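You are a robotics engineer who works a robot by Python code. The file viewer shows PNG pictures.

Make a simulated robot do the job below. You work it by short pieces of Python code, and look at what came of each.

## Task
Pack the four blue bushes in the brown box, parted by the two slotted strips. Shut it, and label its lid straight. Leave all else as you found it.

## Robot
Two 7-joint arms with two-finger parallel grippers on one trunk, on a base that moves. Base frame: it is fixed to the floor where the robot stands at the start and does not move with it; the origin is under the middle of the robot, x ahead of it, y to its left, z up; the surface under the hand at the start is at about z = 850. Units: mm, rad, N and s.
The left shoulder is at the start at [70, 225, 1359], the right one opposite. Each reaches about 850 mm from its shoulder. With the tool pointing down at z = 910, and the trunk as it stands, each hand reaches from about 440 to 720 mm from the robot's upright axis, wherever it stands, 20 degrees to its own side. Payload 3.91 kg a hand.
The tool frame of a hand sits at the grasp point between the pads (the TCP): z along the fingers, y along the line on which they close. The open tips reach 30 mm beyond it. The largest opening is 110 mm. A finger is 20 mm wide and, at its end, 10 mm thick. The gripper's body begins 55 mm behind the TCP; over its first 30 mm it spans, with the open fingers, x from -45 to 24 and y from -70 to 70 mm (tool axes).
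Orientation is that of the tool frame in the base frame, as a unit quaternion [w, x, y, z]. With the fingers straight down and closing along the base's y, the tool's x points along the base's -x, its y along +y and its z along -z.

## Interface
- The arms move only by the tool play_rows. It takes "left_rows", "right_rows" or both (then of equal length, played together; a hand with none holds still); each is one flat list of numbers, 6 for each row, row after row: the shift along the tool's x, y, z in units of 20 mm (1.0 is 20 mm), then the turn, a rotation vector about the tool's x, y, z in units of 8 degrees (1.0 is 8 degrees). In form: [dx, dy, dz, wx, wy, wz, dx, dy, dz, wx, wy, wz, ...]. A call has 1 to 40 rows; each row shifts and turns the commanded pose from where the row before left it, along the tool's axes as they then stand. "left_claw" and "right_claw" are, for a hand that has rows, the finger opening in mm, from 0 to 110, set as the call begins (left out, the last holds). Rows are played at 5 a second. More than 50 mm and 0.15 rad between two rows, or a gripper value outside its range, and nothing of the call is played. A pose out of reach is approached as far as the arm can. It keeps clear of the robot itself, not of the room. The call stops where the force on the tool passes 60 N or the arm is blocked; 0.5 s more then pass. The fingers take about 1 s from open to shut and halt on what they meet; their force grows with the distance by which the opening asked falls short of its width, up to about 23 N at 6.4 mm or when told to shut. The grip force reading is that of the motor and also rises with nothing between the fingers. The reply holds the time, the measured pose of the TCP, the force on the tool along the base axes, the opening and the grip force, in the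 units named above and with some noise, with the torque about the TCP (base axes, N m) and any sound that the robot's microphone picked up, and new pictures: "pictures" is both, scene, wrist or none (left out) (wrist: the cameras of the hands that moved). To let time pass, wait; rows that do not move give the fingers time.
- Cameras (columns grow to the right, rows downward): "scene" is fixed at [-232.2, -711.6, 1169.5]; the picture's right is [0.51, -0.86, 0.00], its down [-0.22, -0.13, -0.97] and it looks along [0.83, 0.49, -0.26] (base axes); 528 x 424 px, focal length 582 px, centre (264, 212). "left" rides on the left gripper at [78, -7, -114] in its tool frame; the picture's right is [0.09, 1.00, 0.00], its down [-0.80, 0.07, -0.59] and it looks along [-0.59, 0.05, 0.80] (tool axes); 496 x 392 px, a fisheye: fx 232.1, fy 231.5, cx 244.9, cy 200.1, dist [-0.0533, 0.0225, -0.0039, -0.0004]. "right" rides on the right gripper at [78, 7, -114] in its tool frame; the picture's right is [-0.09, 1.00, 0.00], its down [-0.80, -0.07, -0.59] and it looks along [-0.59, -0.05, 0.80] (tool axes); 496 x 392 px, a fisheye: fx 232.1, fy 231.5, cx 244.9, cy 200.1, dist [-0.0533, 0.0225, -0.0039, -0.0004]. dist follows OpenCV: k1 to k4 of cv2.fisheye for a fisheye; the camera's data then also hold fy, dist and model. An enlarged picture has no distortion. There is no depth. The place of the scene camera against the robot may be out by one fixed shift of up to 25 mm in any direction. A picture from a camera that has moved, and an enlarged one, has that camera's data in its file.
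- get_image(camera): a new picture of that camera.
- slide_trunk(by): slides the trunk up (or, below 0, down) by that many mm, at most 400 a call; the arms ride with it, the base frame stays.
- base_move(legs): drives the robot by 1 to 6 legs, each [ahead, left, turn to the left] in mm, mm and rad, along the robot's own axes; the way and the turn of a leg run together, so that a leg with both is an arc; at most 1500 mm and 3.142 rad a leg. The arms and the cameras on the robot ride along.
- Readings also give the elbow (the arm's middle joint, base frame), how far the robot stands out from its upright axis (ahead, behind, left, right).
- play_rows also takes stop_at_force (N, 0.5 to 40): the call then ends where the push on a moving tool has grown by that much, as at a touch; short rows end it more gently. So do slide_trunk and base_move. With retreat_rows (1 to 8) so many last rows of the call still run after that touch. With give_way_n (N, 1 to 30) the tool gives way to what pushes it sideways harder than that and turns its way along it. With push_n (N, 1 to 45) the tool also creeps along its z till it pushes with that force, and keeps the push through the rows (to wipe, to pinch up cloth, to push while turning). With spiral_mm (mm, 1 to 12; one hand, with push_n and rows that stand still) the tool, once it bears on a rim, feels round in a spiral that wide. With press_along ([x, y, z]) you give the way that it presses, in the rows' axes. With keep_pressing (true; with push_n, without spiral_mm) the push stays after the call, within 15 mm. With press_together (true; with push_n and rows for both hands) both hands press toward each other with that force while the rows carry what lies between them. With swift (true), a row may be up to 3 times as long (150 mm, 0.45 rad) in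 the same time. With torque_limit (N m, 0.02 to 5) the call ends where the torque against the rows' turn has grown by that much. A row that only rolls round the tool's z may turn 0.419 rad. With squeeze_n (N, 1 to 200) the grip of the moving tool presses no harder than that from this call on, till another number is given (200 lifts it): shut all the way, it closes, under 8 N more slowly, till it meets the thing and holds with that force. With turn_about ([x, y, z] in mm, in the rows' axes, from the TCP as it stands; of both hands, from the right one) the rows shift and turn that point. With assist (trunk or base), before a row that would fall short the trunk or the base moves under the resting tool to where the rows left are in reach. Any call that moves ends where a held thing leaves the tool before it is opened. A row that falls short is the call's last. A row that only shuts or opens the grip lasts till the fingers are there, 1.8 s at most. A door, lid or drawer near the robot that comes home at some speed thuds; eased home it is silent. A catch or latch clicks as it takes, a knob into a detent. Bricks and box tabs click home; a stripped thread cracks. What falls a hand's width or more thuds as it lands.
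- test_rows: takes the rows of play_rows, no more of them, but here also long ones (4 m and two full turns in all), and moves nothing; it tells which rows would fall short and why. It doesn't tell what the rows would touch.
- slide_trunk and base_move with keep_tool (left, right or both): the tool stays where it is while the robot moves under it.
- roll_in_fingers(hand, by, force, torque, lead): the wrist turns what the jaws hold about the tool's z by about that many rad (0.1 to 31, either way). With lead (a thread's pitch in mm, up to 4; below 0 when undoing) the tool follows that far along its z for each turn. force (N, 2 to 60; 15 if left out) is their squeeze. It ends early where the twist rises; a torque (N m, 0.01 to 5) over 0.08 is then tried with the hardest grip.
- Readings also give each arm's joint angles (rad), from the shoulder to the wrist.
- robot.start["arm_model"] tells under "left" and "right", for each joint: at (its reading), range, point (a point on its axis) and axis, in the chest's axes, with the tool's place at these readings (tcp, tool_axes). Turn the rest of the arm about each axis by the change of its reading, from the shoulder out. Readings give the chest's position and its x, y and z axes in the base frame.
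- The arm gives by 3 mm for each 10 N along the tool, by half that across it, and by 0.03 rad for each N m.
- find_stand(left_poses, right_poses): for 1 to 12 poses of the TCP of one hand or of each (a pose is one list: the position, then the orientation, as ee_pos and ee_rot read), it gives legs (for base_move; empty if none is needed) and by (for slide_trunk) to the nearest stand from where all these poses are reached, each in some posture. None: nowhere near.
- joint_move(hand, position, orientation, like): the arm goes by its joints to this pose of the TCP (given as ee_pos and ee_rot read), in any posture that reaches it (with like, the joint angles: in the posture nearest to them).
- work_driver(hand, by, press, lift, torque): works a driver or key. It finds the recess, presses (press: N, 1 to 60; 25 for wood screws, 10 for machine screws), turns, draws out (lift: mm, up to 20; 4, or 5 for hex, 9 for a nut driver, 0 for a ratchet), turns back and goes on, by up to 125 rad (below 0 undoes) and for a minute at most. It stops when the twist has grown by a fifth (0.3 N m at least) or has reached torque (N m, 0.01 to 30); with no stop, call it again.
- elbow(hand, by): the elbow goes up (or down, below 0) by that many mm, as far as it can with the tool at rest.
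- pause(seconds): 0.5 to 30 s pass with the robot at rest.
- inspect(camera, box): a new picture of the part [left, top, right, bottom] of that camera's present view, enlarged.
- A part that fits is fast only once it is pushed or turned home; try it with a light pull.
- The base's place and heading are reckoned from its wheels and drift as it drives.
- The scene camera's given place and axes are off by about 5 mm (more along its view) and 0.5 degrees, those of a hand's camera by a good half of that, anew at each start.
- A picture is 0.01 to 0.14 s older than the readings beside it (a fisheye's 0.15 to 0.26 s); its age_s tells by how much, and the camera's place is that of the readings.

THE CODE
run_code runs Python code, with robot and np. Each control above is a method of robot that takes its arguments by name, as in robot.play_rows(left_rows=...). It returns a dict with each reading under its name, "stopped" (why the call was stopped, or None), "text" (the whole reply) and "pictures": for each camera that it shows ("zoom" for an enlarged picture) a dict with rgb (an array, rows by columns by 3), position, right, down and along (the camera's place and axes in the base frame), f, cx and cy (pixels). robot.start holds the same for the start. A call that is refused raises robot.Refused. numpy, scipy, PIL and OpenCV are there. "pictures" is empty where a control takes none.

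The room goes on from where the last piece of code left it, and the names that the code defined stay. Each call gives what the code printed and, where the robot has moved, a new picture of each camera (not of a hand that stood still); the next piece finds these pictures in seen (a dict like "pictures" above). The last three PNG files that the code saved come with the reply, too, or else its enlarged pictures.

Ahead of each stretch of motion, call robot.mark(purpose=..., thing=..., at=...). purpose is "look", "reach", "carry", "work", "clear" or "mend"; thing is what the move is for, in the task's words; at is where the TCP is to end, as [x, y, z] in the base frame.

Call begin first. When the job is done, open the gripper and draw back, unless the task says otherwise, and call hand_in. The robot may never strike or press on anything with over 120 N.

Request:
begin()

```text
The code runs in /workdir/runs/start0.
time_s: 0.0
left_ee_pos: [371.6, -46.9, 1007.8]
left_ee_rot: [0.0, 0.0, 1.0, 0.001]
left_ft_force: [0.3, 0.4, 0.6]
left_ft_torque: [-0.02, -0.02, 0.0]
left_opening: 110.4
left_finger_force: 0.1
left_joint angles: [0.119, -0.11, -0.723, 1.845, -0.007, -2.004, 0.735]
left_elbow: [122.8, 178.9, 1068.6]
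right_ee_pos: [347.3, -506.3, 1081.5]
right_ee_rot: [-0.001, 0.0, 1.0, 0.001]
right_ft_force: [-0.6, -0.3, 0.1]
right_ft_torque: [-0.01, 0.02, 0.03]
right_opening: 109.8
right_finger_force: 0.1
right_joint angles: [0.106, 1.937, -0.454, 1.888, -1.136, 0.243, 1.84]
right_elbow: [77.1, -509.3, 1455.9]
trunk travel left (down, up): [-854.0, 86.0]
robot x, y, heading: [0.1, -1.2, -0.002]
stands out: [425.0, 265.0, 282.0, 578.0]
chest position: [3.8, -1.8, 1357.7]
chest axes: [[1.0, 0.0, -0.0026], [0.0, 1.0, 0.0025], [0.0026, -0.0025, 1.0]]
at 0 s; pictures: scene, right, left
```

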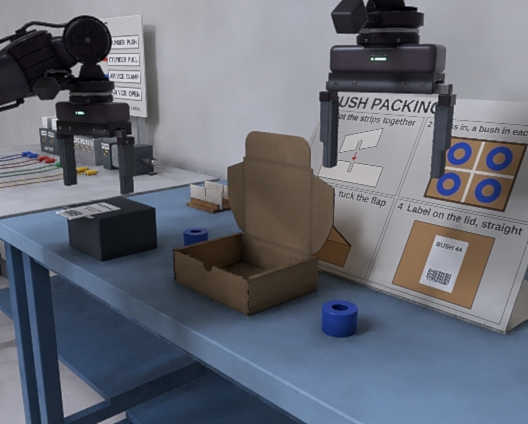

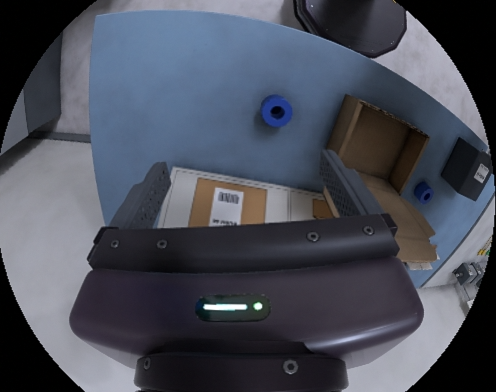

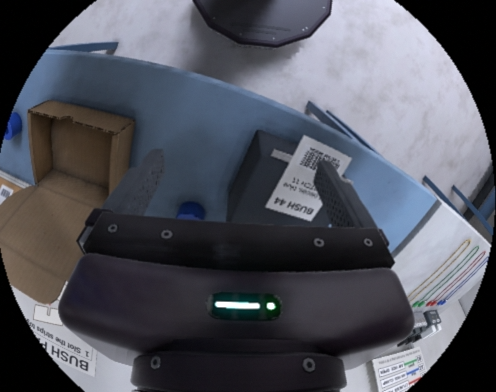

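```python
print(robot.start.keys())
print(robot.start['arm_model'])
for k,v in robot.start['pictures'].items():
    print(k,{a:b for a,b in v.items() if a!='rgb'})
from PIL import Image
def save(p,name):
    Image.fromarray(p['rgb']).save(name)
r=robot.inspect(camera='scene',box=[300,80,528,340]); save(r['pictures']['zoom'],'a.png'); print(r['text'])
r=robot.inspect(camera='scene',box=[160,120,360,340]); save(r['pictures']['zoom'],'b.png')
r=robot.inspect(camera='scene',box=[40,160,250,290]); save(r['pictures']['zoom'],'c.png')
```

```text
dict_keys(['stopped', 'text', 'time_s', 'left_ee_pos', 'left_ee_rot', 'left_ft_force', 'left_ft_torque', 'left_opening', 'left_finger_force', 'left_joint angles', 'left_elbow', 'right_ee_pos', 'right_ee_rot', 'right_ft_force', 'right_ft_torque', 'right_opening', 'right_finger_force', 'right_joint angles', 'right_elbow', 'trunk travel left (down, up)', 'robot x, y, heading', 'stands out', 'chest position', 'chest axes', 'pictures', 'arm_model'])
{'left': {'at': [0.11868, -0.10926, -0.72169, 1.84499, -0.00698, -2.00416, 0.73478], 'range': [[-1.15192, 2.96706], [-0.40143, 2.56563], [-2.56563, 2.56563], [0.03491, 2.51327], [-1.46608, 1.46608], [-2.00713, 2.00713], [-3.00197, 3.00197]], 'point': [[66.5, 158.4, 0.0], [66.5, 228.4, -0.2], [77.3, 218.3, -89.0], [117.3, 181.8, -292.9], [316.4, 4.6, -189.8], [366.8, -40.9, -157.9], [367.0, -41.1, -212.9]], 'axis': [[0.0, -1.0, 0.0025], [0.9926, 0.0003, 0.121], [-0.1203, 0.1115, 0.9865], [-0.6657, -0.7462, 0.0032], [-0.3153, 0.2851, 0.9052], [-0.6704, -0.742, 0.0002], [-0.0041, 0.004, 1.0]], 'slides': [False, False, False, False, False, False, False], 'tcp': [367.5, -41.6, -347.9], 'tool_axes': [[-1.0, -0.0001, -0.0041], [0.0, 1.0, -0.004], [0.0041, -0.004, -1.0]]}, 'right': {'at': [0.10559, 1.93784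, -0.45379, 1.88862, -1.13621, 0.24225, 1.83958], 'range': [[-1.15192, 2.96706], [-0.40143, 2.56563], [-2.56563, 2.56563], [0.03491, 2.51327], [-1.46608, 1.46608], [-2.00713, 2.00713], [-3.00197, 3.00197]], 'point': [[66.5, -151.6, 0.7], [66.5, -221.6, 0.9], [63.0, -305.5, 33.2], [73.6, -504.5, 102.5], [336.1, -482.9, -8.4], [341.1, -500.6, -81.1], [341.3, -500.8, -136.1]], 'axis': [[0.0, -1.0, 0.0025], [-0.9942, -0.0003, -0.108], [-0.0388, -0.9325, 0.3591], [0.3451, 0.3247, 0.8806], [0.2563, -0.9352, 0.2444], [0.9643, 0.2649, 0.0025], [0.0036, -0.0039, -1.0]], 'slides': [False, False, False, False, False, False, False], 'tcp': [341.8, -501.3, -271.1], 'tool_axes': [[-1.0, 0.0006, -0.0036], [0.0007, 1.0, -0.0039], [0.0036, -0.0039, -1.0]]}}
scene {'position': array([-232.2, -711.6, 1169.5]), 'right': array([ 0.5109, -0.8597,  0.    ]), 'down': array([-0.2237, -0.133 , -0.9655]), 'along': array([ 0.83  ,  0.4932, -0.2603]), 'f': 582.5, 'cx': 264.0, 'cy': 212.0, 'age_s': 0.047}
right {'position': array([ 270.1, -500.4, 1198.3]), 'right': array([8.730e-02, 9.962e-01, 8.000e-04]), 'down': array([ 0.8024, -0.0708,  0.5925]), 'along': array([ 0.5903, -0.051 , -0.8056]), 'f': 232.1, 'cx': 244.9, 'cy': 200.1, 'fy': 231.5, 'dist': array([-0.0533,  0.0225, -0.0039, -0.0004]), 'model': 'fisheye', 'age_s': 0.224}
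left {'position': array([ 295.9,  -53.5, 1122.9]), 'right': array([-0.0879,  0.9961,  0.0018]), 'down': array([0.8015, 0.0697, 0.5938]), 'along': array([ 0.5915,  0.0536, -0.8046]), 'f': 232.1, 'cx': 244.9, 'cy': 200.1, 'fy': 231.5, 'dist': array([-0.0533,  0.0225, -0.0039, -0.0004]), 'model': 'fisheye', 'age_s': 0.198}
1.63 times; it has an f, cx and cy of its own
at 0 s; pictures: a.png, b.png, c.png
```

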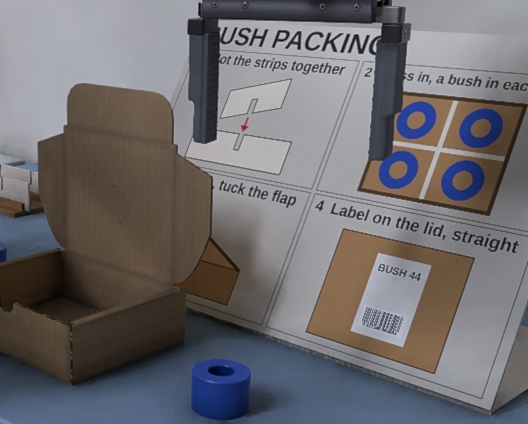

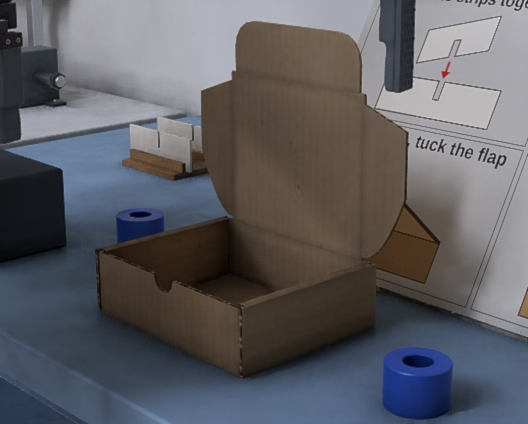

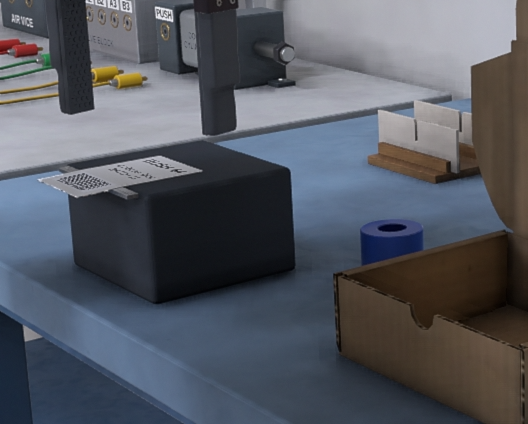

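```python
r=robot.inspect(camera='left',box=[0,70,200,330]); save(r['pictures']['zoom'],'a.png'); print(r['text']); print({a:b for a,b in r['pictures']['zoom'].items() if a!='rgb'})
r=robot.inspect(camera='right',box=[300,70,496,300]); save(r['pictures']['zoom'],'b.png')
r=robot.inspect(camera='left',box=[160,100,400,260]); save(r['pictures']['zoom'],'c.png')
```

```text
0.50 times; it has an f, cx and cy of its own
{'position': array([ 295.9,  -53.5, 1122.9]), 'right': array([-0.0879,  0.9961,  0.0018]), 'down': array([0.8015, 0.0697, 0.5938]), 'along': array([ 0.5915,  0.0536, -0.8046]), 'f': 115.6, 'cx': 247.8, 'cy': 247.8, 'age_s': 0.198}
at 0 s; pictures: a.png, b.png, c.png
```

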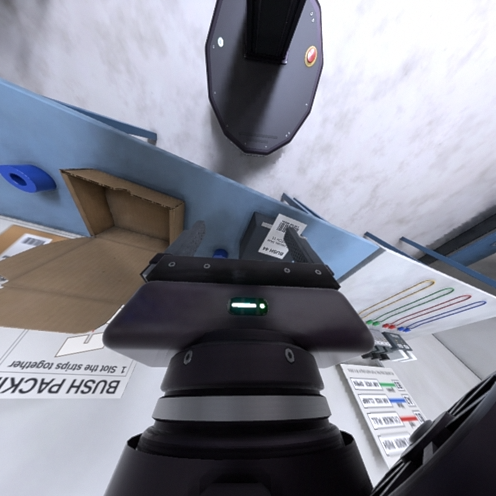

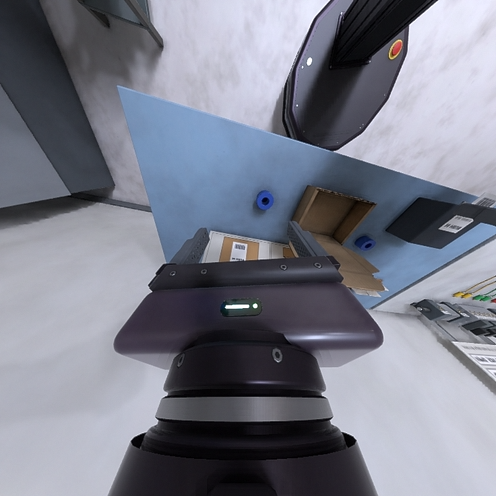

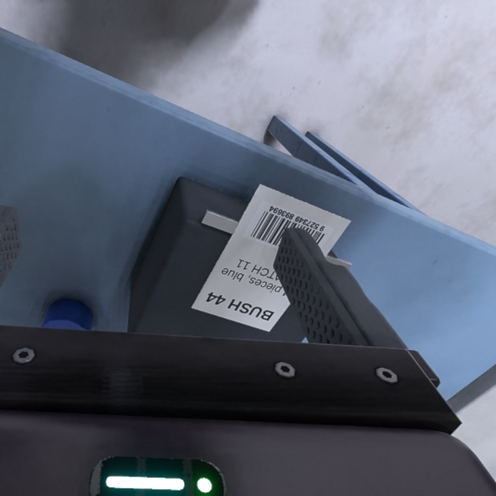

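```python
r=robot.inspect(camera='scene',box=[170,165,258,236]); save(r['pictures']['zoom'],'a.png'); print(r['text']); print({a:b for a,b in r['pictures']['zoom'].items() if a!='rgb'})
r=robot.inspect(camera='scene',box=[165,215,325,325]); save(r['pictures']['zoom'],'b.png')
r=robot.inspect(camera='scene',box=[50,180,165,270]); save(r['pictures']['zoom'],'c.png')
```

```text
5.97 times; it has an f, cx and cy of its own
{'position': array([-232.2, -711.6, 1169.5]), 'right': array([ 0.5109, -0.8597,  0.    ]), 'down': array([-0.2237, -0.133 , -0.9655]), 'along': array([ 0.83  ,  0.4932, -0.2603]), 'f': 3478.4, 'cx': 562.6, 'cy': 280.7, 'age_s': 0.047}
at 0 s; pictures: a.png, b.png, c.png
```

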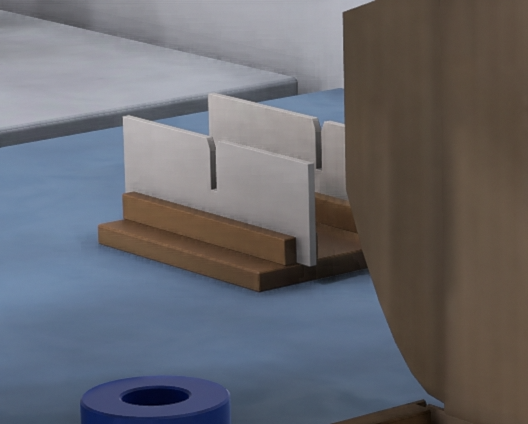

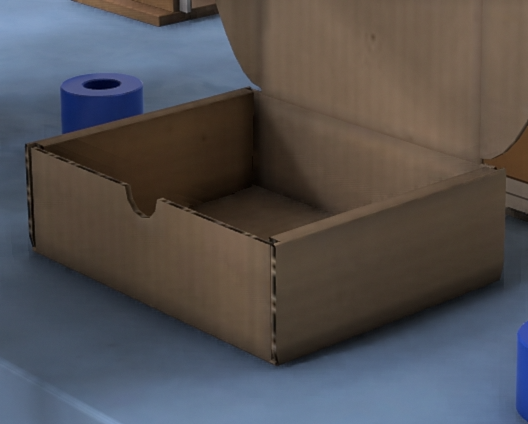

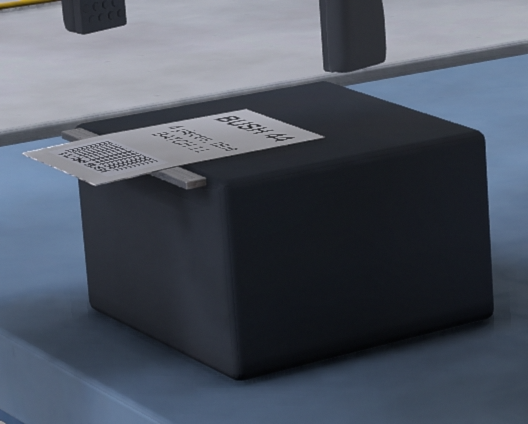

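```python
import cv2
from scipy.spatial.transform import Rotation as Rot
np.set_printoptions(precision=1,suppress=True,linewidth=150)
def ray(p,u,v):
    if p.get('model')=='fisheye':
        K=np.array([[p['f'],0,p['cx']],[0,p['fy'],p['cy']],[0,0,1.]])
        xd=(u-p['cx'])/p['f']; yd=(v-p['cy'])/p['fy']
        td=np.hypot(xd,yd); th=td
        k=p['dist']
        for i in range(30):
            th=td/(1+k[0]*th**2+k[1]*th**4+k[2]*th**6+k[3]*th**8)
        s=np.sin(th)/max(td,1e-9)
        d=np.array([xd*s,yd*s,np.cos(th)])
    else:
        d=np.array([(u-p['cx'])/p['f'],(v-p['cy'])/p.get('fy',p['f']),1.])
    d=d[0]*p['right']+d[1]*p['down']+d[2]*p['along']
    return np.array(p['position'],float),d/np.linalg.norm(d)
def onz(p,u,v,z):
    o,d=ray(p,u,v); return o+d*(z-o[2])/d[2]
def proj(p,X):
    X=np.array(X,float)-p['position']
    c=np.array([X@p['right'],X@p['down'],X@p['along']])
    if p.get('model')=='fisheye':
        r=np.hypot(c[0],c[1]); th=np.arctan2(r,c[2]); k=p['dist']
        td=th*(1+k[0]*th**2+k[1]*th**4+k[2]*th**6+k[3]*th**8)
        return np.array([p['cx']+p['f']*td*c[0]/max(r,1e-9),p['cy']+p['fy']*td*c[1]/max(r,1e-9)])
    return np.array([p['cx']+p['f']*c[0]/c[2],p['cy']+p.get('fy',p['f'])*c[1]/c[2]])
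def tri(*rays):
    A=np.zeros((3,3));b=np.zeros(3)
    for o,d in rays:
        M=np.eye(3)-np.outer(d,d);A+=M;b+=M@o
    X=np.linalg.solve(A,b)
    return X,[round(float(np.linalg.norm(np.cross(X-o,d))),1) for o,d in rays]
S0=robot.start['pictures']
def zoom(cam,box,name=None):
    r=robot.inspect(camera=cam,box=[int(b) for b in box]); z=r['pictures']['zoom']
    if name: save(z,name)
    return z
def up(p,box,s,name):
    im=Image.fromarray(p['rgb']).crop(box); im=im.resize((im.width*s,im.height*s),Image.LANCZOS); im.save(name)
zb=zoom('scene',[165,215,325,325])
for n,(u,v) in dict(FRb=(275,364),BRb=(504,279),FLb=(32,249)).items(): print(n,onz(zb,u,v,850))
za=zoom('scene',[170,165,258,236])
for n,(u,v) in dict(a=(99,243),b=(261,291),c=(366,270)).items(): print(n,onz(za,u,v,850))
zc=zoom('scene',[50,180,165,270])
for n,(u,v) in dict(a=(90,307),b=(238,379),c=(493,316)).items(): print(n,onz(zc,u,v,850))
print(tri(ray(S0['scene'],339.5,305),ray(S0['right'],277,111)))
print(tri(ray(S0['scene'],195.5,231.5),ray(S0['right'],424,192),ray(S0['left'],190,213)))
zl=zoom('left',[20,90,150,220],'a.png'); zr=zoom('right',[320,80,450,210],'b.png'); zr2=zoom('right',[380,130,496,280],'c.png')
```

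```text
FRb [ 340.9 -348.   850. ]
BRb [ 461.6 -387.3  850. ]
FLb [ 385.5 -192.6  850. ]
a [745.3  67.5 850. ]
b [720.9 -22.8 850. ]
c [763.3 -38.4 850. ]
a [421.2  69.  850. ]
b [392.3 -38.1 850. ]
c [490.8 -69.  850. ]
(array([ 351.5, -465. ,  888.1]), [1.9, 1.9])
(array([ 522.8, -119.7,  870.6]), [9.6, 1.4, 9.9])
at 0 s; pictures: a.png, b.png, c.png
```

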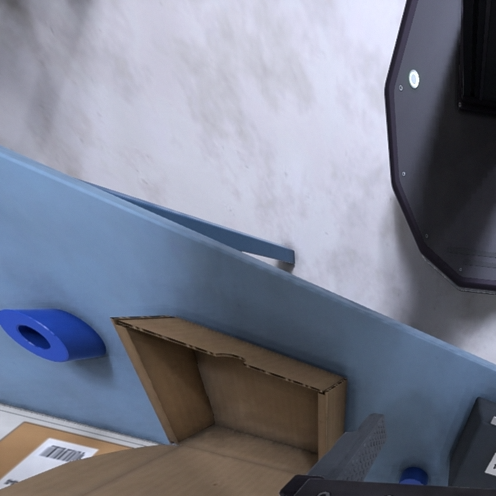

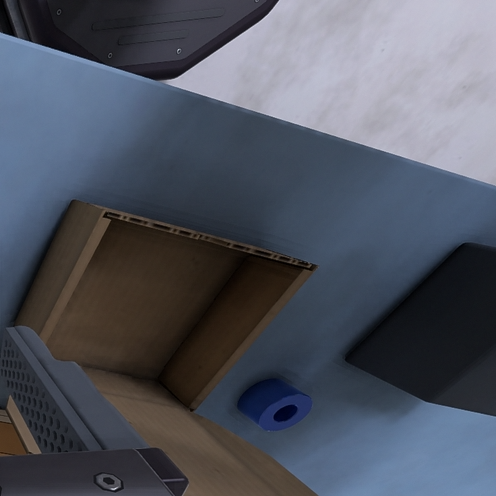

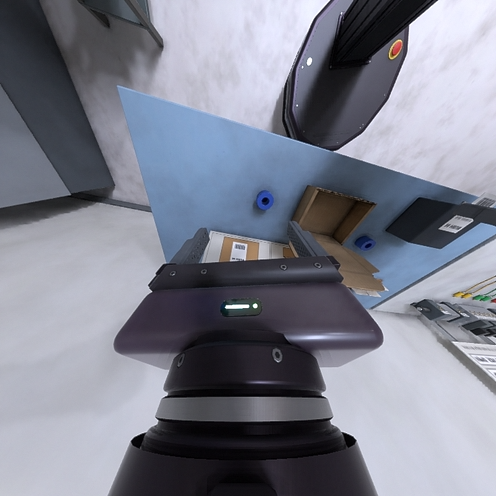

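```python
def Rq(q): return Rot.from_quat([q[1],q[2],q[3],q[0]]).as_matrix()
def qR(R):
    q=Rot.from_matrix(R).as_quat(); return [q[3],q[0],q[1],q[2]]
ST=robot.start
def pose(h,st=None):
    st=st or ST
    return np.array(st[h+'_ee_pos'],float),Rq(st[h+'_ee_rot'])
from PIL import ImageDraw
def overlay(p,pts,name,lines=(),s=1):
    im=Image.fromarray(p['rgb']).convert('RGB')
    if s!=1: im=im.resize((im.width*s,im.height*s),Image.LANCZOS)
    d=ImageDraw.Draw(im)
    for X in pts:
        u,v=(proj(p,X)+0.5)*s-0.5; d.ellipse([u-2,v-2,u+2,v+2],outline=(255,0,0))
    for L in lines:
        L=np.array(L,float); q=[]
        for a,b in zip(L[:-1],L[1:]):
            for t in np.linspace(0,1,8): q.append(tuple((proj(p,a+(b-a)*t)+0.5)*s-0.5))
        d.line(q,fill=(0,255,0),width=1)
    im.save(name)
def tips(h,op,st=None):
    P,R=pose(h,st)
    return [P+R@np.array([x,sg*y,30]) for sg in (1,-1) for x in (-10,10) for y in (op/2,op/2+10)]
z1=zoom('scene',[50,130,150,210]); overlay(z1,tips('left',110),'a.png',s=2)
z2=zoom('scene',[310,80,460,215]); overlay(z2,tips('right',110),'b.png',s=2)
z3=zoom('scene',[215,120,345,270]); overlay(z3,[],'c.png',s=2)
for h,z in(('left',z1),('right',z2)):
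    print([ (proj(z,X)*2).round() for X in tips(h,110)])
```

```text
[array([207., 544.]), array([160., 537.]), array([ 99., 569.]), array([ 52., 561.]), array([754., 630.]), array([807., 638.]), array([649., 658.]), array([703., 667.])]
[array([204., 532.]), array([153., 527.]), array([157., 550.]), array([104., 544.]), array([826., 596.]), array([889., 603.]), array([792., 618.]), array([856., 625.])]
at 0 s; pictures: a.png, b.png, c.png
```

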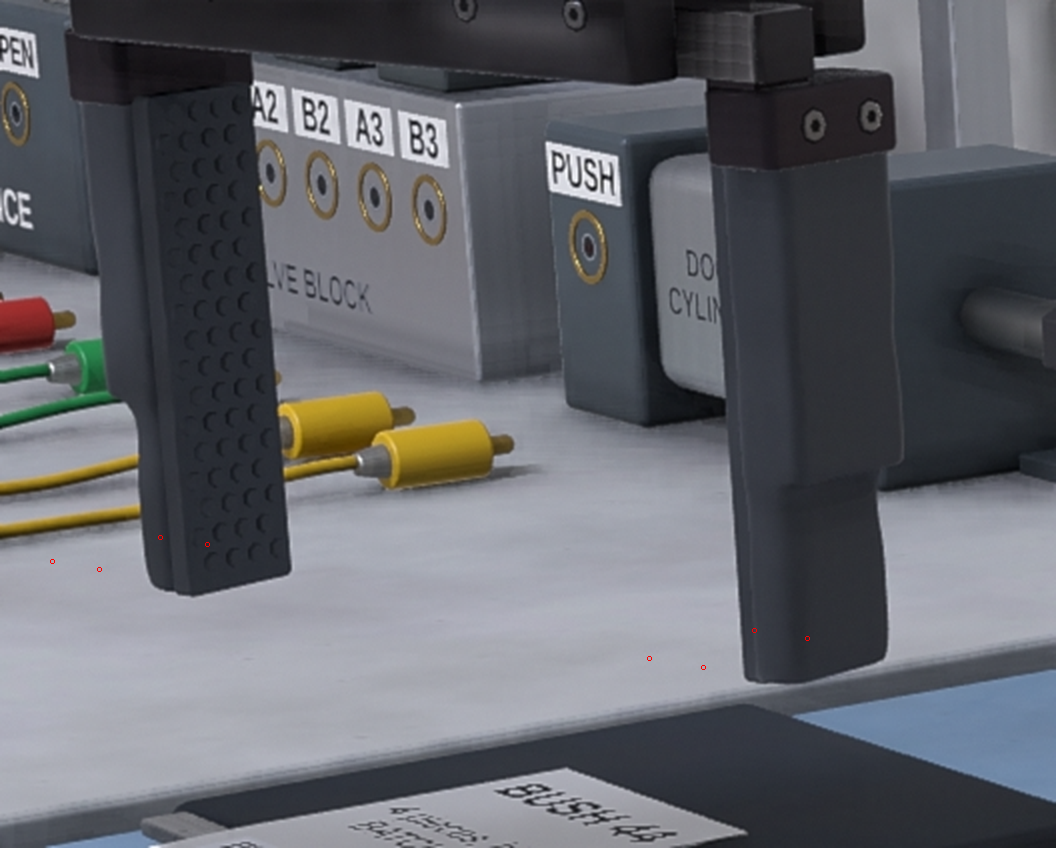

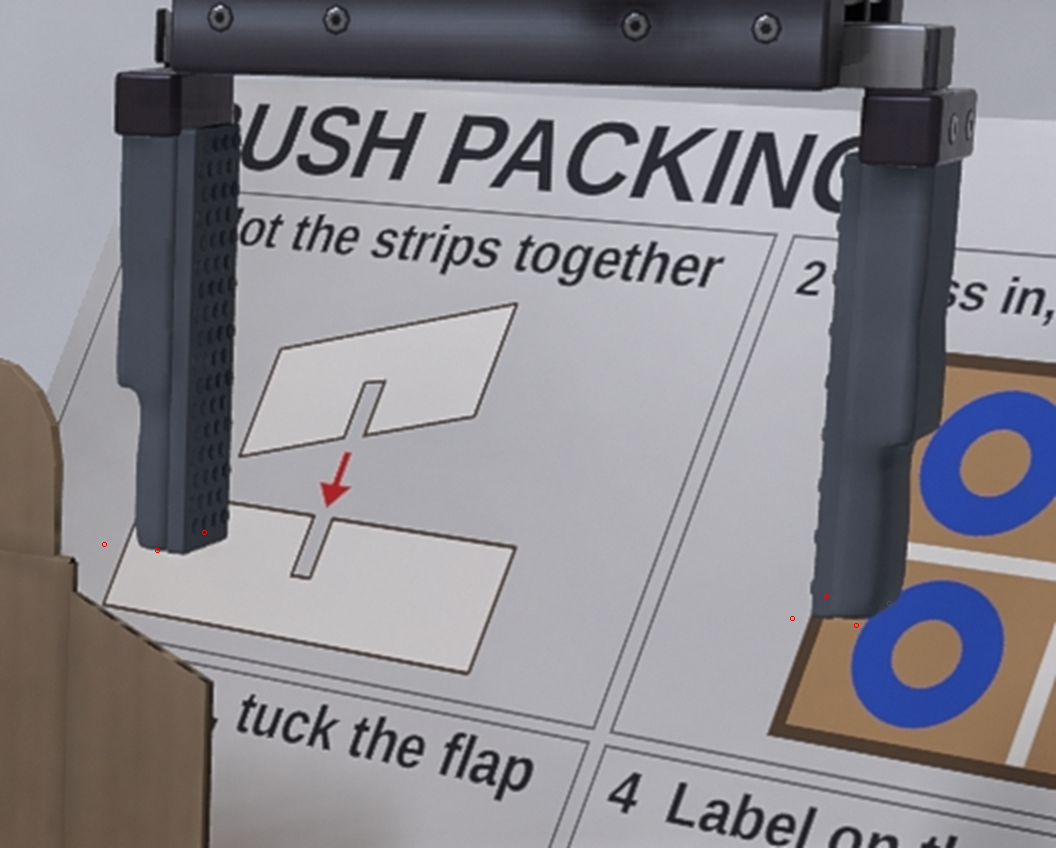

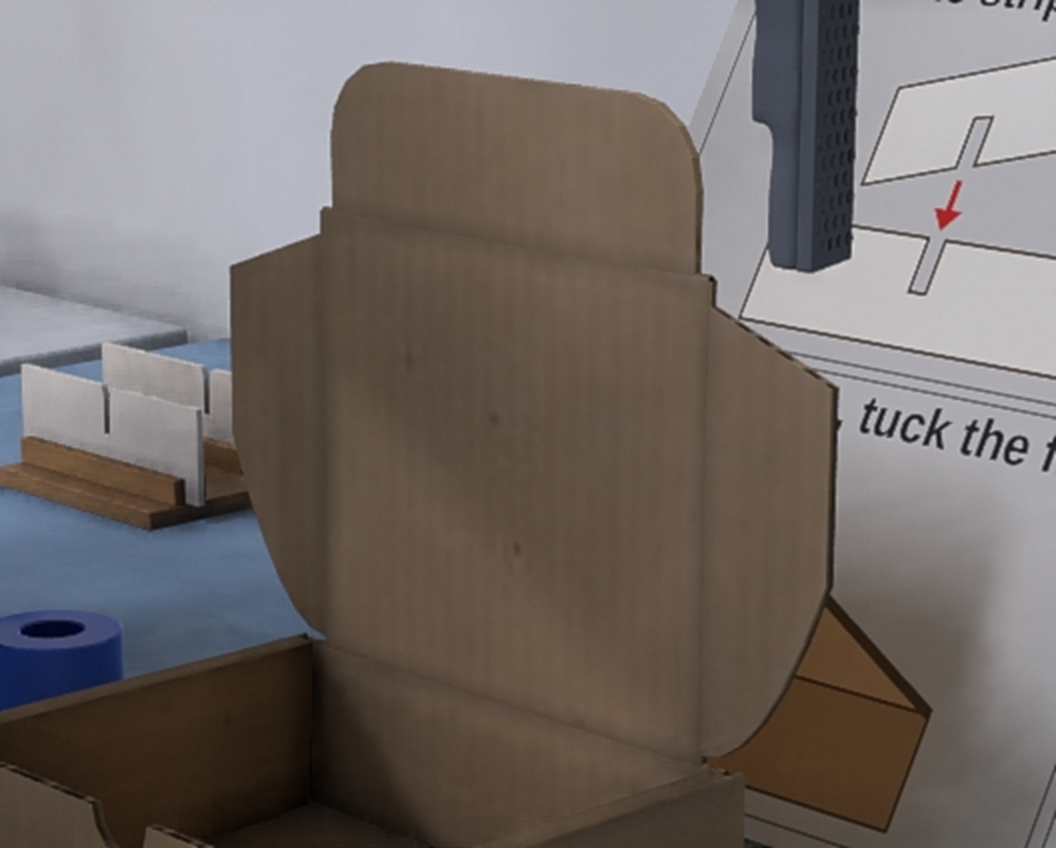

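```python
from scipy.optimize import least_squares
def tp(h,loc,st=None):
    P,R=pose(h,st); return P+R@np.array(loc,float)
CAL=[] # (zoom camera dict, 3D point, pixel)
def strip_(p): return {k:v for k,v in p.items() if k!='rgb'}
def addcal(z,X,uv,s=1): CAL.append((strip_(z),np.array(X),(np.array(uv,float)+0.5)/s-0.5))
addcal(z1,tp('left',[10,55.2,30]),(193,595),2); addcal(z1,tp('left',[-10,55.2,30]),(290,574),2); addcal(z1,tp('left',[10,-55.2,30]),(745,680),2)
addcal(z2,tp('right',[10,55,30]),(185,552),2); addcal(z2,tp('right',[-10,55,30]),(228,540),2); addcal(z2,tp('right',[10,-55,30]),(812,613),2)
SC=np.zeros(6)
def corr(p,x=None):
    x=SC if x is None else x
    q=dict(p); R=Rot.from_rotvec(x[3:]).as_matrix()
    q['position']=np.array(p['position'])+x[:3]
    for k in('right','down','along'): q[k]=R@p[k]
    return q
def fitsc():
    global SC
    def res(x):
        r=[]
        for z,X,uv in CAL:
            d=np.linalg.norm(X-z['position'])
            r+=list((proj(corr(z,x),X)-uv)*d/z['f']/0.7)
        return np.r_[r,x[:3]/14,x[3:]/0.007]
    s=least_squares(res,SC,x_scale=[1,1,1,.001,.001,.001]); SC=s.x
    print(SC[:3],np.degrees(SC[3:]).round(2).tolist(),(s.fun*0.7).round(1))
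fitsc()
print('bush1',tri(ray(corr(S0['scene']),339.5,305),ray(S0['right'],277,111)))
zb_=corr(zb)
for n,(u,v) in dict(FRb=(275,364),BRb=(504,279),FLb=(32,249)).items(): print(n,onz(zb_,u,v,850))
print('FRt',tri(ray(zb_,273,242),ray(zr,104,209),ray(zl,113,319)))
print('FLt',tri(ray(zb_,28,146),ray(zr,317,266),ray(zl,346,377)))
print('BLt',tri(ray(zb_,250,89),ray(zr,193,410)))
print('bush2',tri(ray(zb_,101,84),ray(zr,285,413)))
zlab=zoom('left',[160,100,400,260]); zc_=corr(zc)
for n,a,b in [('FR',(93,185),(260,184)),('FL',(22,154),(351,221)),('BL',(247,110),(270,332)),('BR',(324,137),(192,306))]:
    print('label',n,tri(ray(zc_,*a),ray(zlab,*b)))
```

```text
[-16.2  -3.8   1.6] [0.5, 0.03, 0.08] [-0.3  0.3  0.9 -0.3 -1.1 -0.   0.3  0.4  0.8 -0.6 -0.6  0.3 -0.8 -0.2  0.1  0.9  0.1  0.1]
bush1 (array([ 351.3, -461.7,  884. ]), [1.2, 1.2])
FRb [ 332. -343.  850.]
BRb [ 453.5 -383.1  850. ]
FLb [ 379.7 -183.1  850. ]
FRt (array([ 329.9, -346.1,  902.4]), [1.5, 1.0, 1.5])
FLt (array([ 377.7, -176.7,  892.3]), [8.6, 5.6, 13.6])
BLt (array([ 504. , -221.4,  897.9]), [0.7, 0.7])
bush2 (array([ 533.5, -107.9,  875.2]), [1.8, 1.8])
label FR (array([361.6,   8.6, 924.6]), [1.3, 1.3])
label FL (array([378.7,  65.7, 924.2]), [1.0, 1.0])
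label BL (array([464.9,  41.2, 925.2]), [0.8, 0.8])
label BR (array([446.5, -16.8, 925.8]), [0.6, 0.6])
at 0 s; pictures: 020_zoom.png
```

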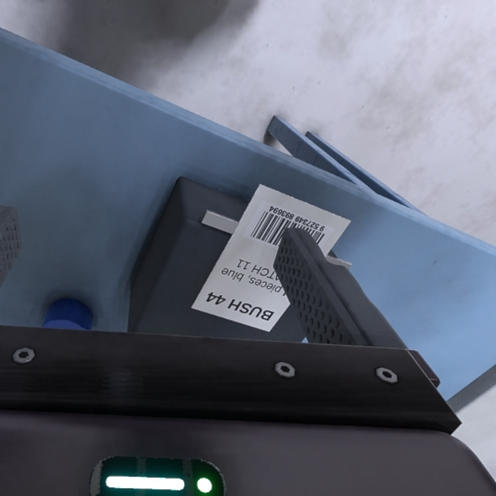

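```python
for z in (895,900,905):
    print(z,'FL',onz(zb_,28,146,z),onz(zr,317,266,z),onz(zl,346,377,z))
    print(z,'FR',onz(zb_,273,242,z),onz(zr,104,209,z),onz(zl,113,319,z))
zl2=zoom('left',[90,100,150,160],'a.png'); zr3=zoom('right',[335,85,435,185],'b.png'); zl3=zoom('left',[20,90,90,160],'c.png')
```

```text
895 FL [ 389.1 -175.9  895. ] [ 382.4 -179.9  895. ] [ 364.1 -167.2  895. ]
895 FR [ 344.3 -335.1  895. ] [ 331.  -343.2  895. ] [ 332.4 -357.3  895. ]
900 FL [ 377.6 -185.6  900. ] [ 380.6 -185.1  900. ] [ 362.6 -164.7  900. ]
900 FR [ 333.5 -342.   900. ] [ 330.  -345.8  900. ] [ 331.6 -350.6  900. ]
905 FL [ 366.  -195.4  905. ] [ 378.7 -190.4  905. ] [ 361.1 -162.2  905. ]
905 FR [ 322.8 -348.9  905. ] [ 329.  -348.4  905. ] [ 330.8 -344.   905. ]
at 0 s; pictures: a.png, b.png, c.png
```

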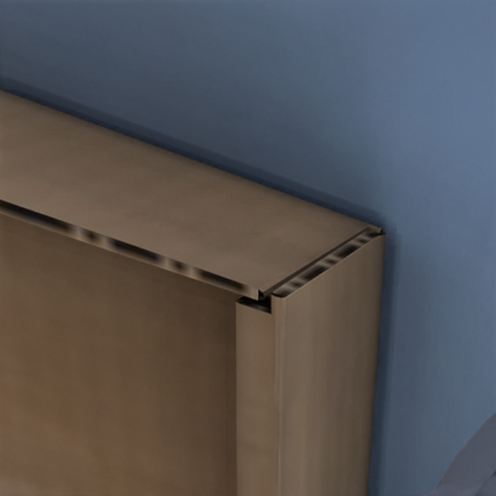

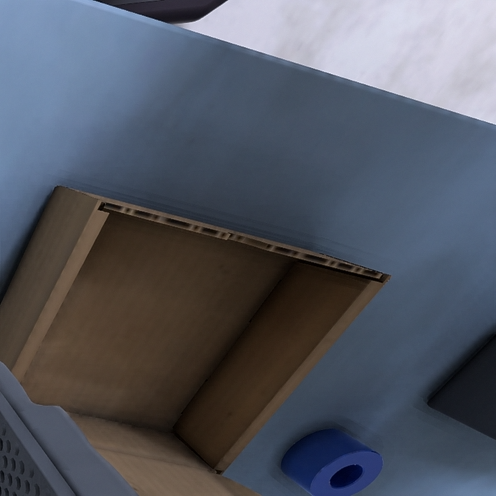

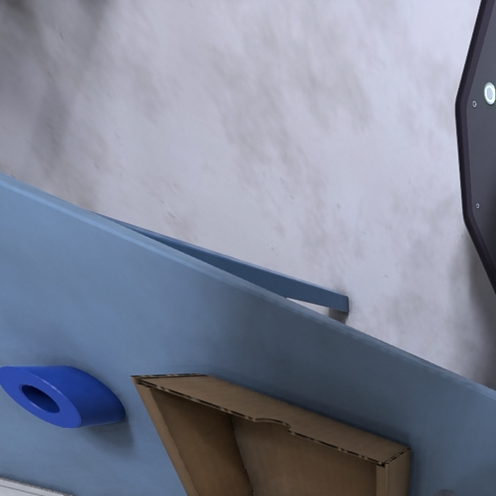

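```python
psi=np.radians(-16.5)
EU=np.array([np.cos(psi),np.sin(psi),0]); EV=np.array([-np.sin(psi),np.cos(psi),0]); EZ=np.array([0,0,1.])
O=np.array([355,-265,0.])
def T(X): X=np.array(X,float)-O; return np.array([X@EU,X@EV,X[2]])
def W(u,v,z): return O+u*EU+v*EV+z*EZ
def onpl(p,u,v,X0,n):
    o,d=ray(p,u,v); return o+d*((X0-o)@n)/(d@n)
def h2(uv,s=2): return (np.array(uv,float)+0.5)/s-0.5
z3_=corr(z3)
for n,X in dict(FRt=(331,-345,900),FLt=(379,-185,900),BLt=(504,-221.4,898),BRb=(453.5,-383.1,850),b1=(351.3,-461.7,884),b2=(533.5,-107.9,875),lFR=(361.6,8.6,924.6),lFL=(378.7,65.7,924),lBL=(464.9,41.2,925),lBR=(446.5,-16.8,925.8)).items(): print(n,T(X))
print('BLt out',T(onz(z3_,*h2((305,636)),900)),'BRt out',T(onz(z3_,*h2((743,776)),900)),'BRt in',T(onz(z3_,*h2((706,766)),900)),'floor BL',T(onz(z3_,*h2((310,801)),853)))
for n,uv,v in [('hingeL',(328,640),72),('lidTL',(322,209),74),('hingeR',(703,759),-72),('lidTR',(714,277),-74),('flapR',(700,160),-70),('flapL',(332,120),70)]:
    print(n,T(onpl(z3_,*h2(uv),W(0,v,0),EV)))
za_=corr(za)
for n,(u,v) in dict(a=(99,243),b=(261,291),c=(366,270)).items(): print(n,T(onz(za_,u,v,850)))
for z in (854,856,858,860): print(z,'strip BR',T(onz(za_,311,265,z)))
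zl4=zoom('left',[0,170,100,320],'a.png')
up(S0['left'],(0,80,200,380),4,'b.png'); up(S0['right'],(300,80,496,300),4,'c.png')
```

```text
FRt [ -0.3 -83.5 900. ]
FLt [  0.3  83.5 900. ]
BLt [130.5  84.1 898. ]
BRb [128.  -85.3 850. ]
b1 [  52.3 -189.7  884. ]
b2 [126.5 201.3 875. ]
lFR [-71.4 264.2 924.6]
lFL [-71.2 323.8 924. ]
lBL [ 18.4 324.8 925. ]
lBR [ 17.2 264.  925.8]
BLt out [127.1  81.8 900. ] BRt out [127.4 -85.1 900. ] BRt in [126.3 -73.6 900. ] floor BL [122.8  75.9 853. ]
hingeL [127.3  72.  900.9]
lidTL [ 129.5   74.  1023. ]
hingeR [127.  -72.  901.3]
lidTR [ 126.4  -74.  1024.2]
flapR [ 125.2  -70.  1052.2]
flapL [ 130.2   70.  1047.7]
a [280.8 450.9 850. ]
b [281.5 352.7 850. ]
c [327.2 349.3 850. ]
854 strip BR [307.8 356.9 854. ]
856 strip BR [303.  350.9 856. ]
858 strip BR [298.3 344.8 858. ]
860 strip BR [293.5 338.8 860. ]
at 0 s; pictures: a.png, b.png, c.png
```

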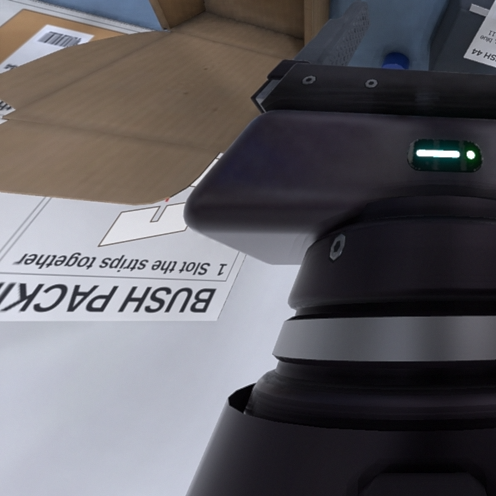

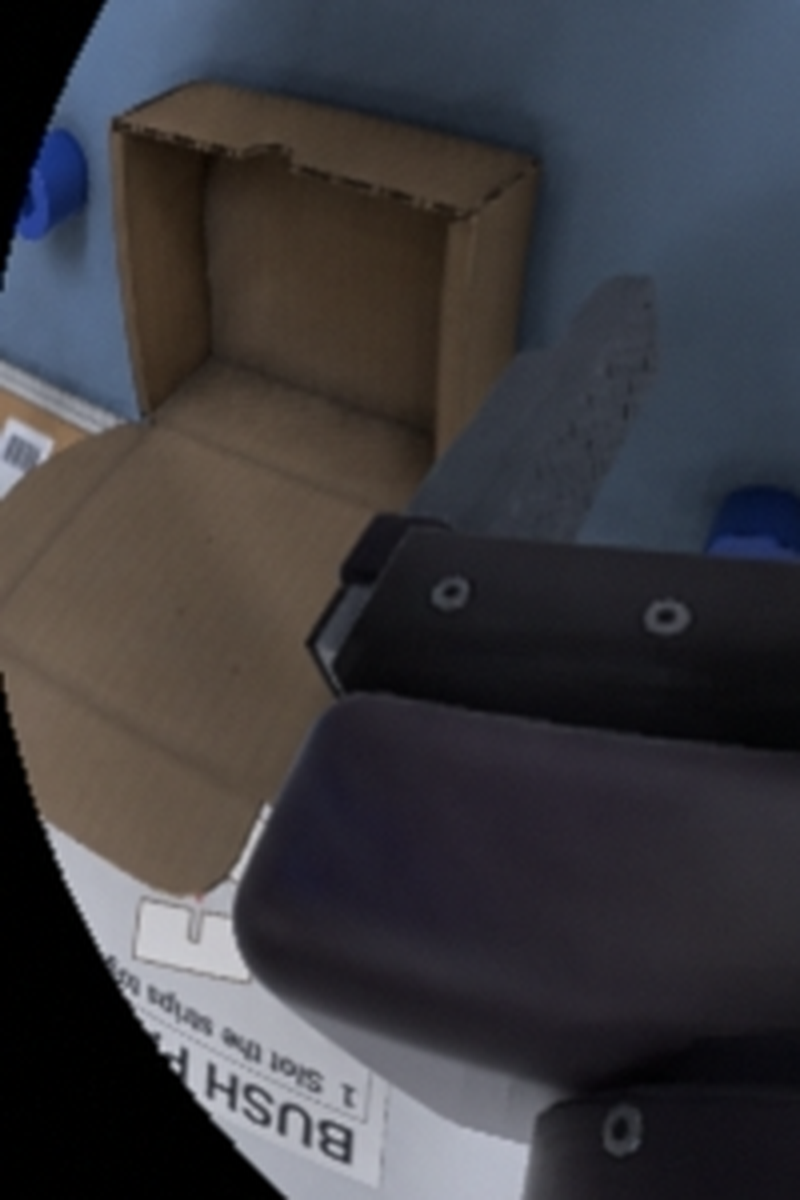

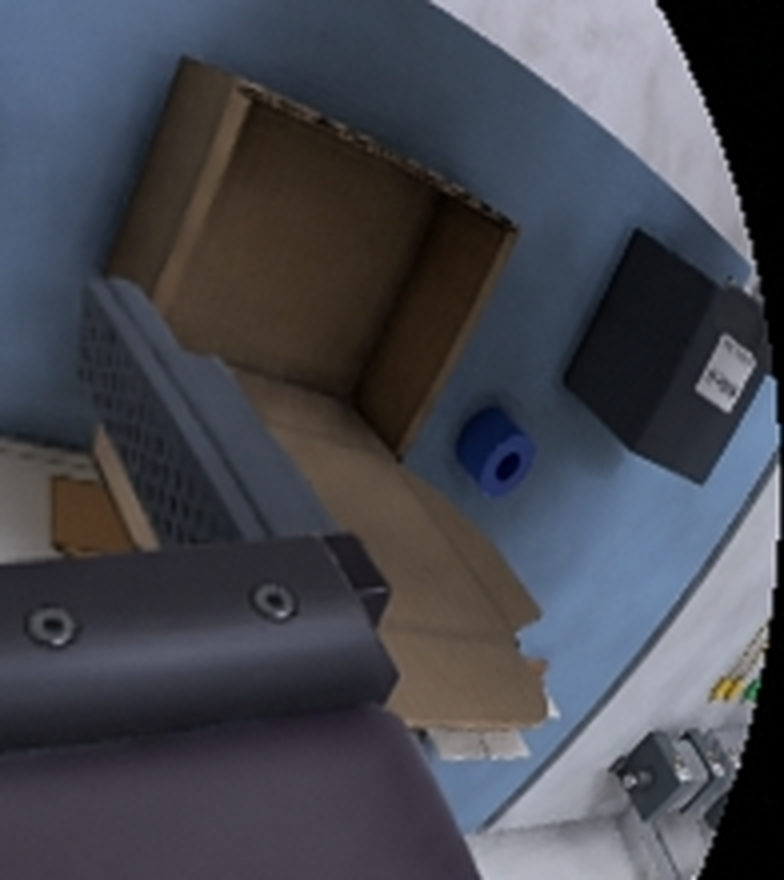

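```python
sc=corr(S0['scene'])
print('robot',T([0,0,0]))
print('edge',[T(onz(S0['right'],u,v,850)) for u,v in [(97,15),(200,12),(300,30),(400,76)]],[T(onz(S0['left'],u,v,850)) for u,v in [(100,58),(300,113),(438,198)]])
print('poster base',[T(onz(sc,u,v,850)) for u,v in [(505,332),(400,299),(325,272)]],[T(onz(S0['right'],u,v,850)) for u,v in [(173,167),(320,191)]])
for u0 in (295,300,305):
  print(u0,[T(onpl(za_,a,b,W(u0,0,0),EU)) for a,b in [(123,115),(309,163),(310,265),(213,189),(210,137)]])
for u0 in (345,350,355):
  print(u0,[T(onpl(za_,a,b,W(u0,0,0),EU)) for a,b in [(208,94),(318,168),(318,119)]])
print('stand top', T(onpl(za_,261,272,W(281.5,0,0),EU)))
print('wingR',tri(ray(z3_,*h2((838,388))),ray(S0['right'],300+95/4,80+432/4)))
print('wingL',[T(tri(ray(z3_,*h2((231,266))),ray(S0['right'],300+540/4,80+617/4))[0])],tri(ray(z3_,*h2((231,266))),ray(S0['right'],300+540/4,80+617/4))[1])
for uv in [(838,388),(830,595),(790,690),(745,748),(714,308)]: print('wR in plane',T(onpl(z3_,*h2(uv),W(126.5,0,0),EU)))
for uv in [(231,266),(234,440),(262,550),(300,625),(322,234)]: print('wL in plane',T(onpl(z3_,*h2(uv),W(126.5,0,0),EU)))
for uv in [(385,63),(630,93)]: print('flap',T(onpl(z3_,*h2(uv),W(126.5,0,0),EU)))
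zz=zoom('scene',[0,200,280,424],'a.png'); zz2=zoom('left',[150,0,400,170],'b.png'); zz3=zoom('right',[250,0,450,130],'c.png')
```

```text
robot [-415.6  153.3    0. ]
edge [array([ -79.4, -505.4,  850. ]), array([ -75.5, -326.7,  850. ]), array([ -76.2, -181.6,  850. ]), array([-72.8,   7.3, 850. ])] [array([-72.1,   5.2, 850. ]), array([-77.1, 274.3, 850. ]), array([-76.7, 620.1, 850. ])]
poster base [array([ 194. , -327.9,  850. ]), array([ 186.3, -183.8,  850. ]), array([190.5, -43.7, 850. ])] [array([ 190.6, -336.7,  850. ]), array([187.3, -63.9, 850. ])]
295 [array([295., 452., 897.]), array([295. , 340.3, 896.7]), array([295. , 341.3, 859.3]), array([295. , 397.3, 877.6]), array([295., 398., 897.])]
300 [array([300. , 459.1, 895.1]), array([300. , 346.6, 894.9]), array([300. , 347.6, 857.2]), array([300. , 404. , 875.6]), array([300. , 404.7, 895.2])]
305 [array([305. , 466.2, 893.3]), array([305. , 352.9, 893. ]), array([305. , 353.9, 855.1]), array([305. , 410.7, 873.7]), array([305. , 411.4, 893.3])]
345 [array([345. , 465.5, 895.7]), array([345. , 398.2, 877.2]), array([345. , 397.4, 896.2])]
350 [array([350. , 472.2, 893.9]), array([350. , 404.5, 875.4]), array([350. , 403.7, 894.5])]
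355 [array([355. , 478.9, 892.2]), array([355. , 410.8, 873.6]), array([355. , 410. , 892.7])]
stand top [281.5 352.4 857.1]
wingR (array([ 396.3, -432. , 1014.7]), [1.0, 1.0])
wingL [array([135.3, 119.8, 999.7])] [1.2, 1.2]
wR in plane [ 126.5 -113.5 1003.1]
wR in plane [ 126.5 -112.6  952.6]
wR in plane [ 126.5 -100.7  926.1]
wR in plane [126.5 -86.4 907.8]
wR in plane [ 126.5  -74.  1016.6]
wL in plane [ 126.5  110.3 1002.9]
wL in plane [126.5 110.9 952.3]
wL in plane [126.5  99.4 922. ]
wL in plane [126.5  83.2 903.1]
wL in plane [ 126.5   70.7 1016.8]
flap [ 126.5   44.1 1065.6]
flap [ 126.5  -45.4 1065.8]
at 0 s; pictures: a.png, b.png, c.png
```

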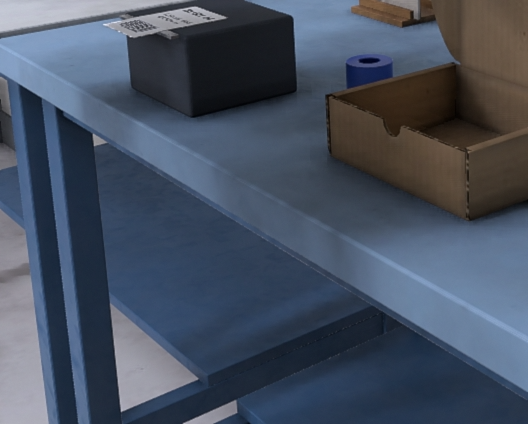

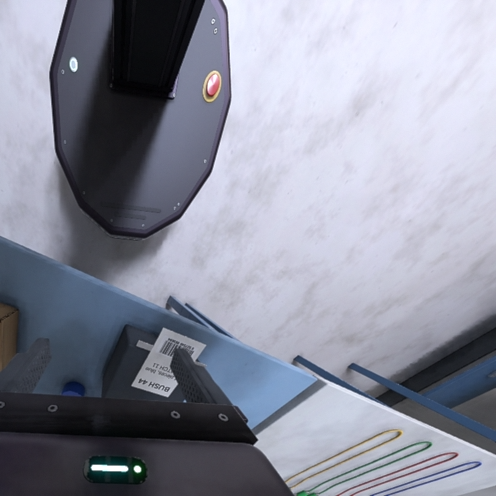

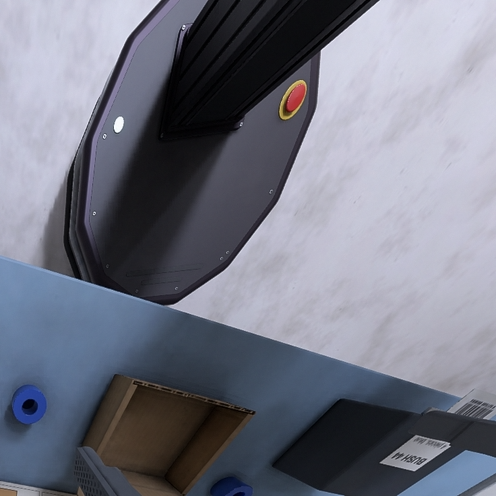

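```python
print('leg',T(onz(zz2,170,298,0)),T(onz(zz2,188,305,0)),T(onz(zz2,297,357,0)))
print('base top front',[onz(zz2,u,v,z) for z in (150,250,300) for u,v in [(128,238),(228,100)]])
AM=robot.start['arm_model']
def fk_chest(h,q,full=False):
    m=AM[h]; R=np.eye(3); t=np.zeros(3); pts=[];axs=[]
    for i in range(7):
        a=np.array(m['axis'][i]);a=a/np.linalg.norm(a); p=np.array(m['point'][i])
        pts.append(R@p+t); axs.append(R@a)
        Ri=Rot.from_rotvec(a*(q[i]-m['at'][i])).as_matrix()
        t=t+R@(p-Ri@p); R=R@Ri
    P=R@np.array(m['tcp'])+t; Rt=R@np.array(m['tool_axes']).T
    return (P,Rt,np.array(pts),np.array(axs)) if full else (P,Rt)
def chest(st=None):
    st=st or ST
    return np.array(st['chest position']),np.array(st['chest axes']).T
def ik(h,P,R,q0,ch=None,it=150,margin=0.03):
    C,Rc=ch or chest()
    Pc=Rc.T@(np.array(P)-C); Rr=Rc.T@R
    lo,hi=np.array(AM[h]['range']).T; lo=lo+margin; hi=hi-margin
    q=np.clip(np.array(q0,float),lo,hi)
    for i in range(it):
        p,r,pts,axs=fk_chest(h,q,True)
        e=np.r_[(Pc-p)/300,Rot.from_matrix(Rr@r.T).as_rotvec()]
        if np.linalg.norm(e)<1e-3: break
        J=np.vstack([np.cross(axs,p-pts).T/300,axs.T])
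        free=np.ones(7,bool)
        for k in range(3):
            Jf=J*free
            dq=Jf.T@np.linalg.solve(Jf@Jf.T+1e-3*np.eye(6),e)
            bad=((q+dq>hi)&(q>=hi-1e-6))|((q+dq<lo)&(q<=lo+1e-6))
            if not (bad&free).any(): break
            free&=~bad
        dq*=min(1,0.3/np.abs(dq).max())
        q=np.clip(q+dq,lo,hi)
    return q,np.linalg.norm(e[:3])*300,np.linalg.norm(e[3:])
for h in('left','right'):
    p,r,pts,axs=fk_chest(h,np.zeros(7),True); print(h,p,r.round(2).tolist()); print(pts); print(axs.round(2).tolist())
def toolR(zdir,ydir):
    z=np.array(zdir,float);z/=np.linalg.norm(z); y=np.array(ydir,float); y=y-(y@z)*z; y/=np.linalg.norm(y)
    return np.column_stack([np.cross(y,z),y,z])
def PQ(P,R): return [float(x) for x in P]+[float(x) for x in qR(R)]
for sl in (1,-1):
  for sr in (1,-1):
    r=robot.find_stand(left_poses=[PQ(W(350,440,905),toolR(-EZ,sl*EU))],right_poses=[PQ(W(300,370,905),toolR(-EZ,sr*EU))]); print(sl,sr,r['text'] if r else r)
```

```text
leg [-20.8 569.6   0. ] [-26.9 691.    0. ] [ -16.8 1630.4    0. ]
base top front [array([252.5,  -1.9, 150. ]), array([-112.1,  267.9,  150. ]), array([256.9,  -7.2, 250. ]), array([-70.1, 234.8, 250. ]), array([259.2,  -9.9, 300. ]), array([-49.2, 218.3, 300. ])]
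left [  68.7  226.3 -850.3] [[-1.0, 0.0, 0.0], [-0.0, 1.0, -0.0], [-0.0, -0.0, -1.0]]
[[  66.5  158.4    0. ]
 [  66.5  228.4   -0.2]
 [  66.7  228.1  -90.2]
 [  87.2  227.6 -300.2]
 [  68.   226.9 -585.3]
 [  68.3  226.7 -660.3]
 [  68.4  226.6 -715.3]]
[[0.0, -1.0, 0.0], [1.0, 0.0, 0.0], [-0.0, 0.0, 1.0], [0.0, -1.0, 0.0], [1.0, -0.0, 0.0], [-0.0, -1.0, 0.0], [-0.0, 0.0, 1.0]]
right [  68.7 -223.6 -849.2] [[-1.0, 0.0, 0.0], [-0.0, 1.0, -0.0], [-0.0, -0.0, -1.0]]
[[  66.5 -151.6    0.7]
 [  66.5 -221.6    0.9]
 [  66.7 -221.8  -89.1]
 [  87.2 -222.4 -299.1]
 [  68.  -223.  -584.2]
 [  68.2 -223.2 -659.2]
 [  68.3 -223.3 -714.2]]
[[0.0, -1.0, 0.0], [-1.0, -0.0, -0.0], [0.0, -0.0, -1.0], [-0.0, -1.0, 0.0], [-1.0, 0.0, -0.0], [-0.0, -1.0, 0.0], [0.0, -0.0, -1.0]]
1 1 legs: [[300.0, 0.0, 0.0]]
by: -100.0
1 -1 legs: [[300.0, 0.0, 0.0]]
by: -100.0
-1 1 legs: [[300.0, 0.0, 0.0]]
by: -100.0
-1 -1 legs: [[300.0, 0.0, 0.0]]
by: -100.0
at 0 s; pictures: scene
```

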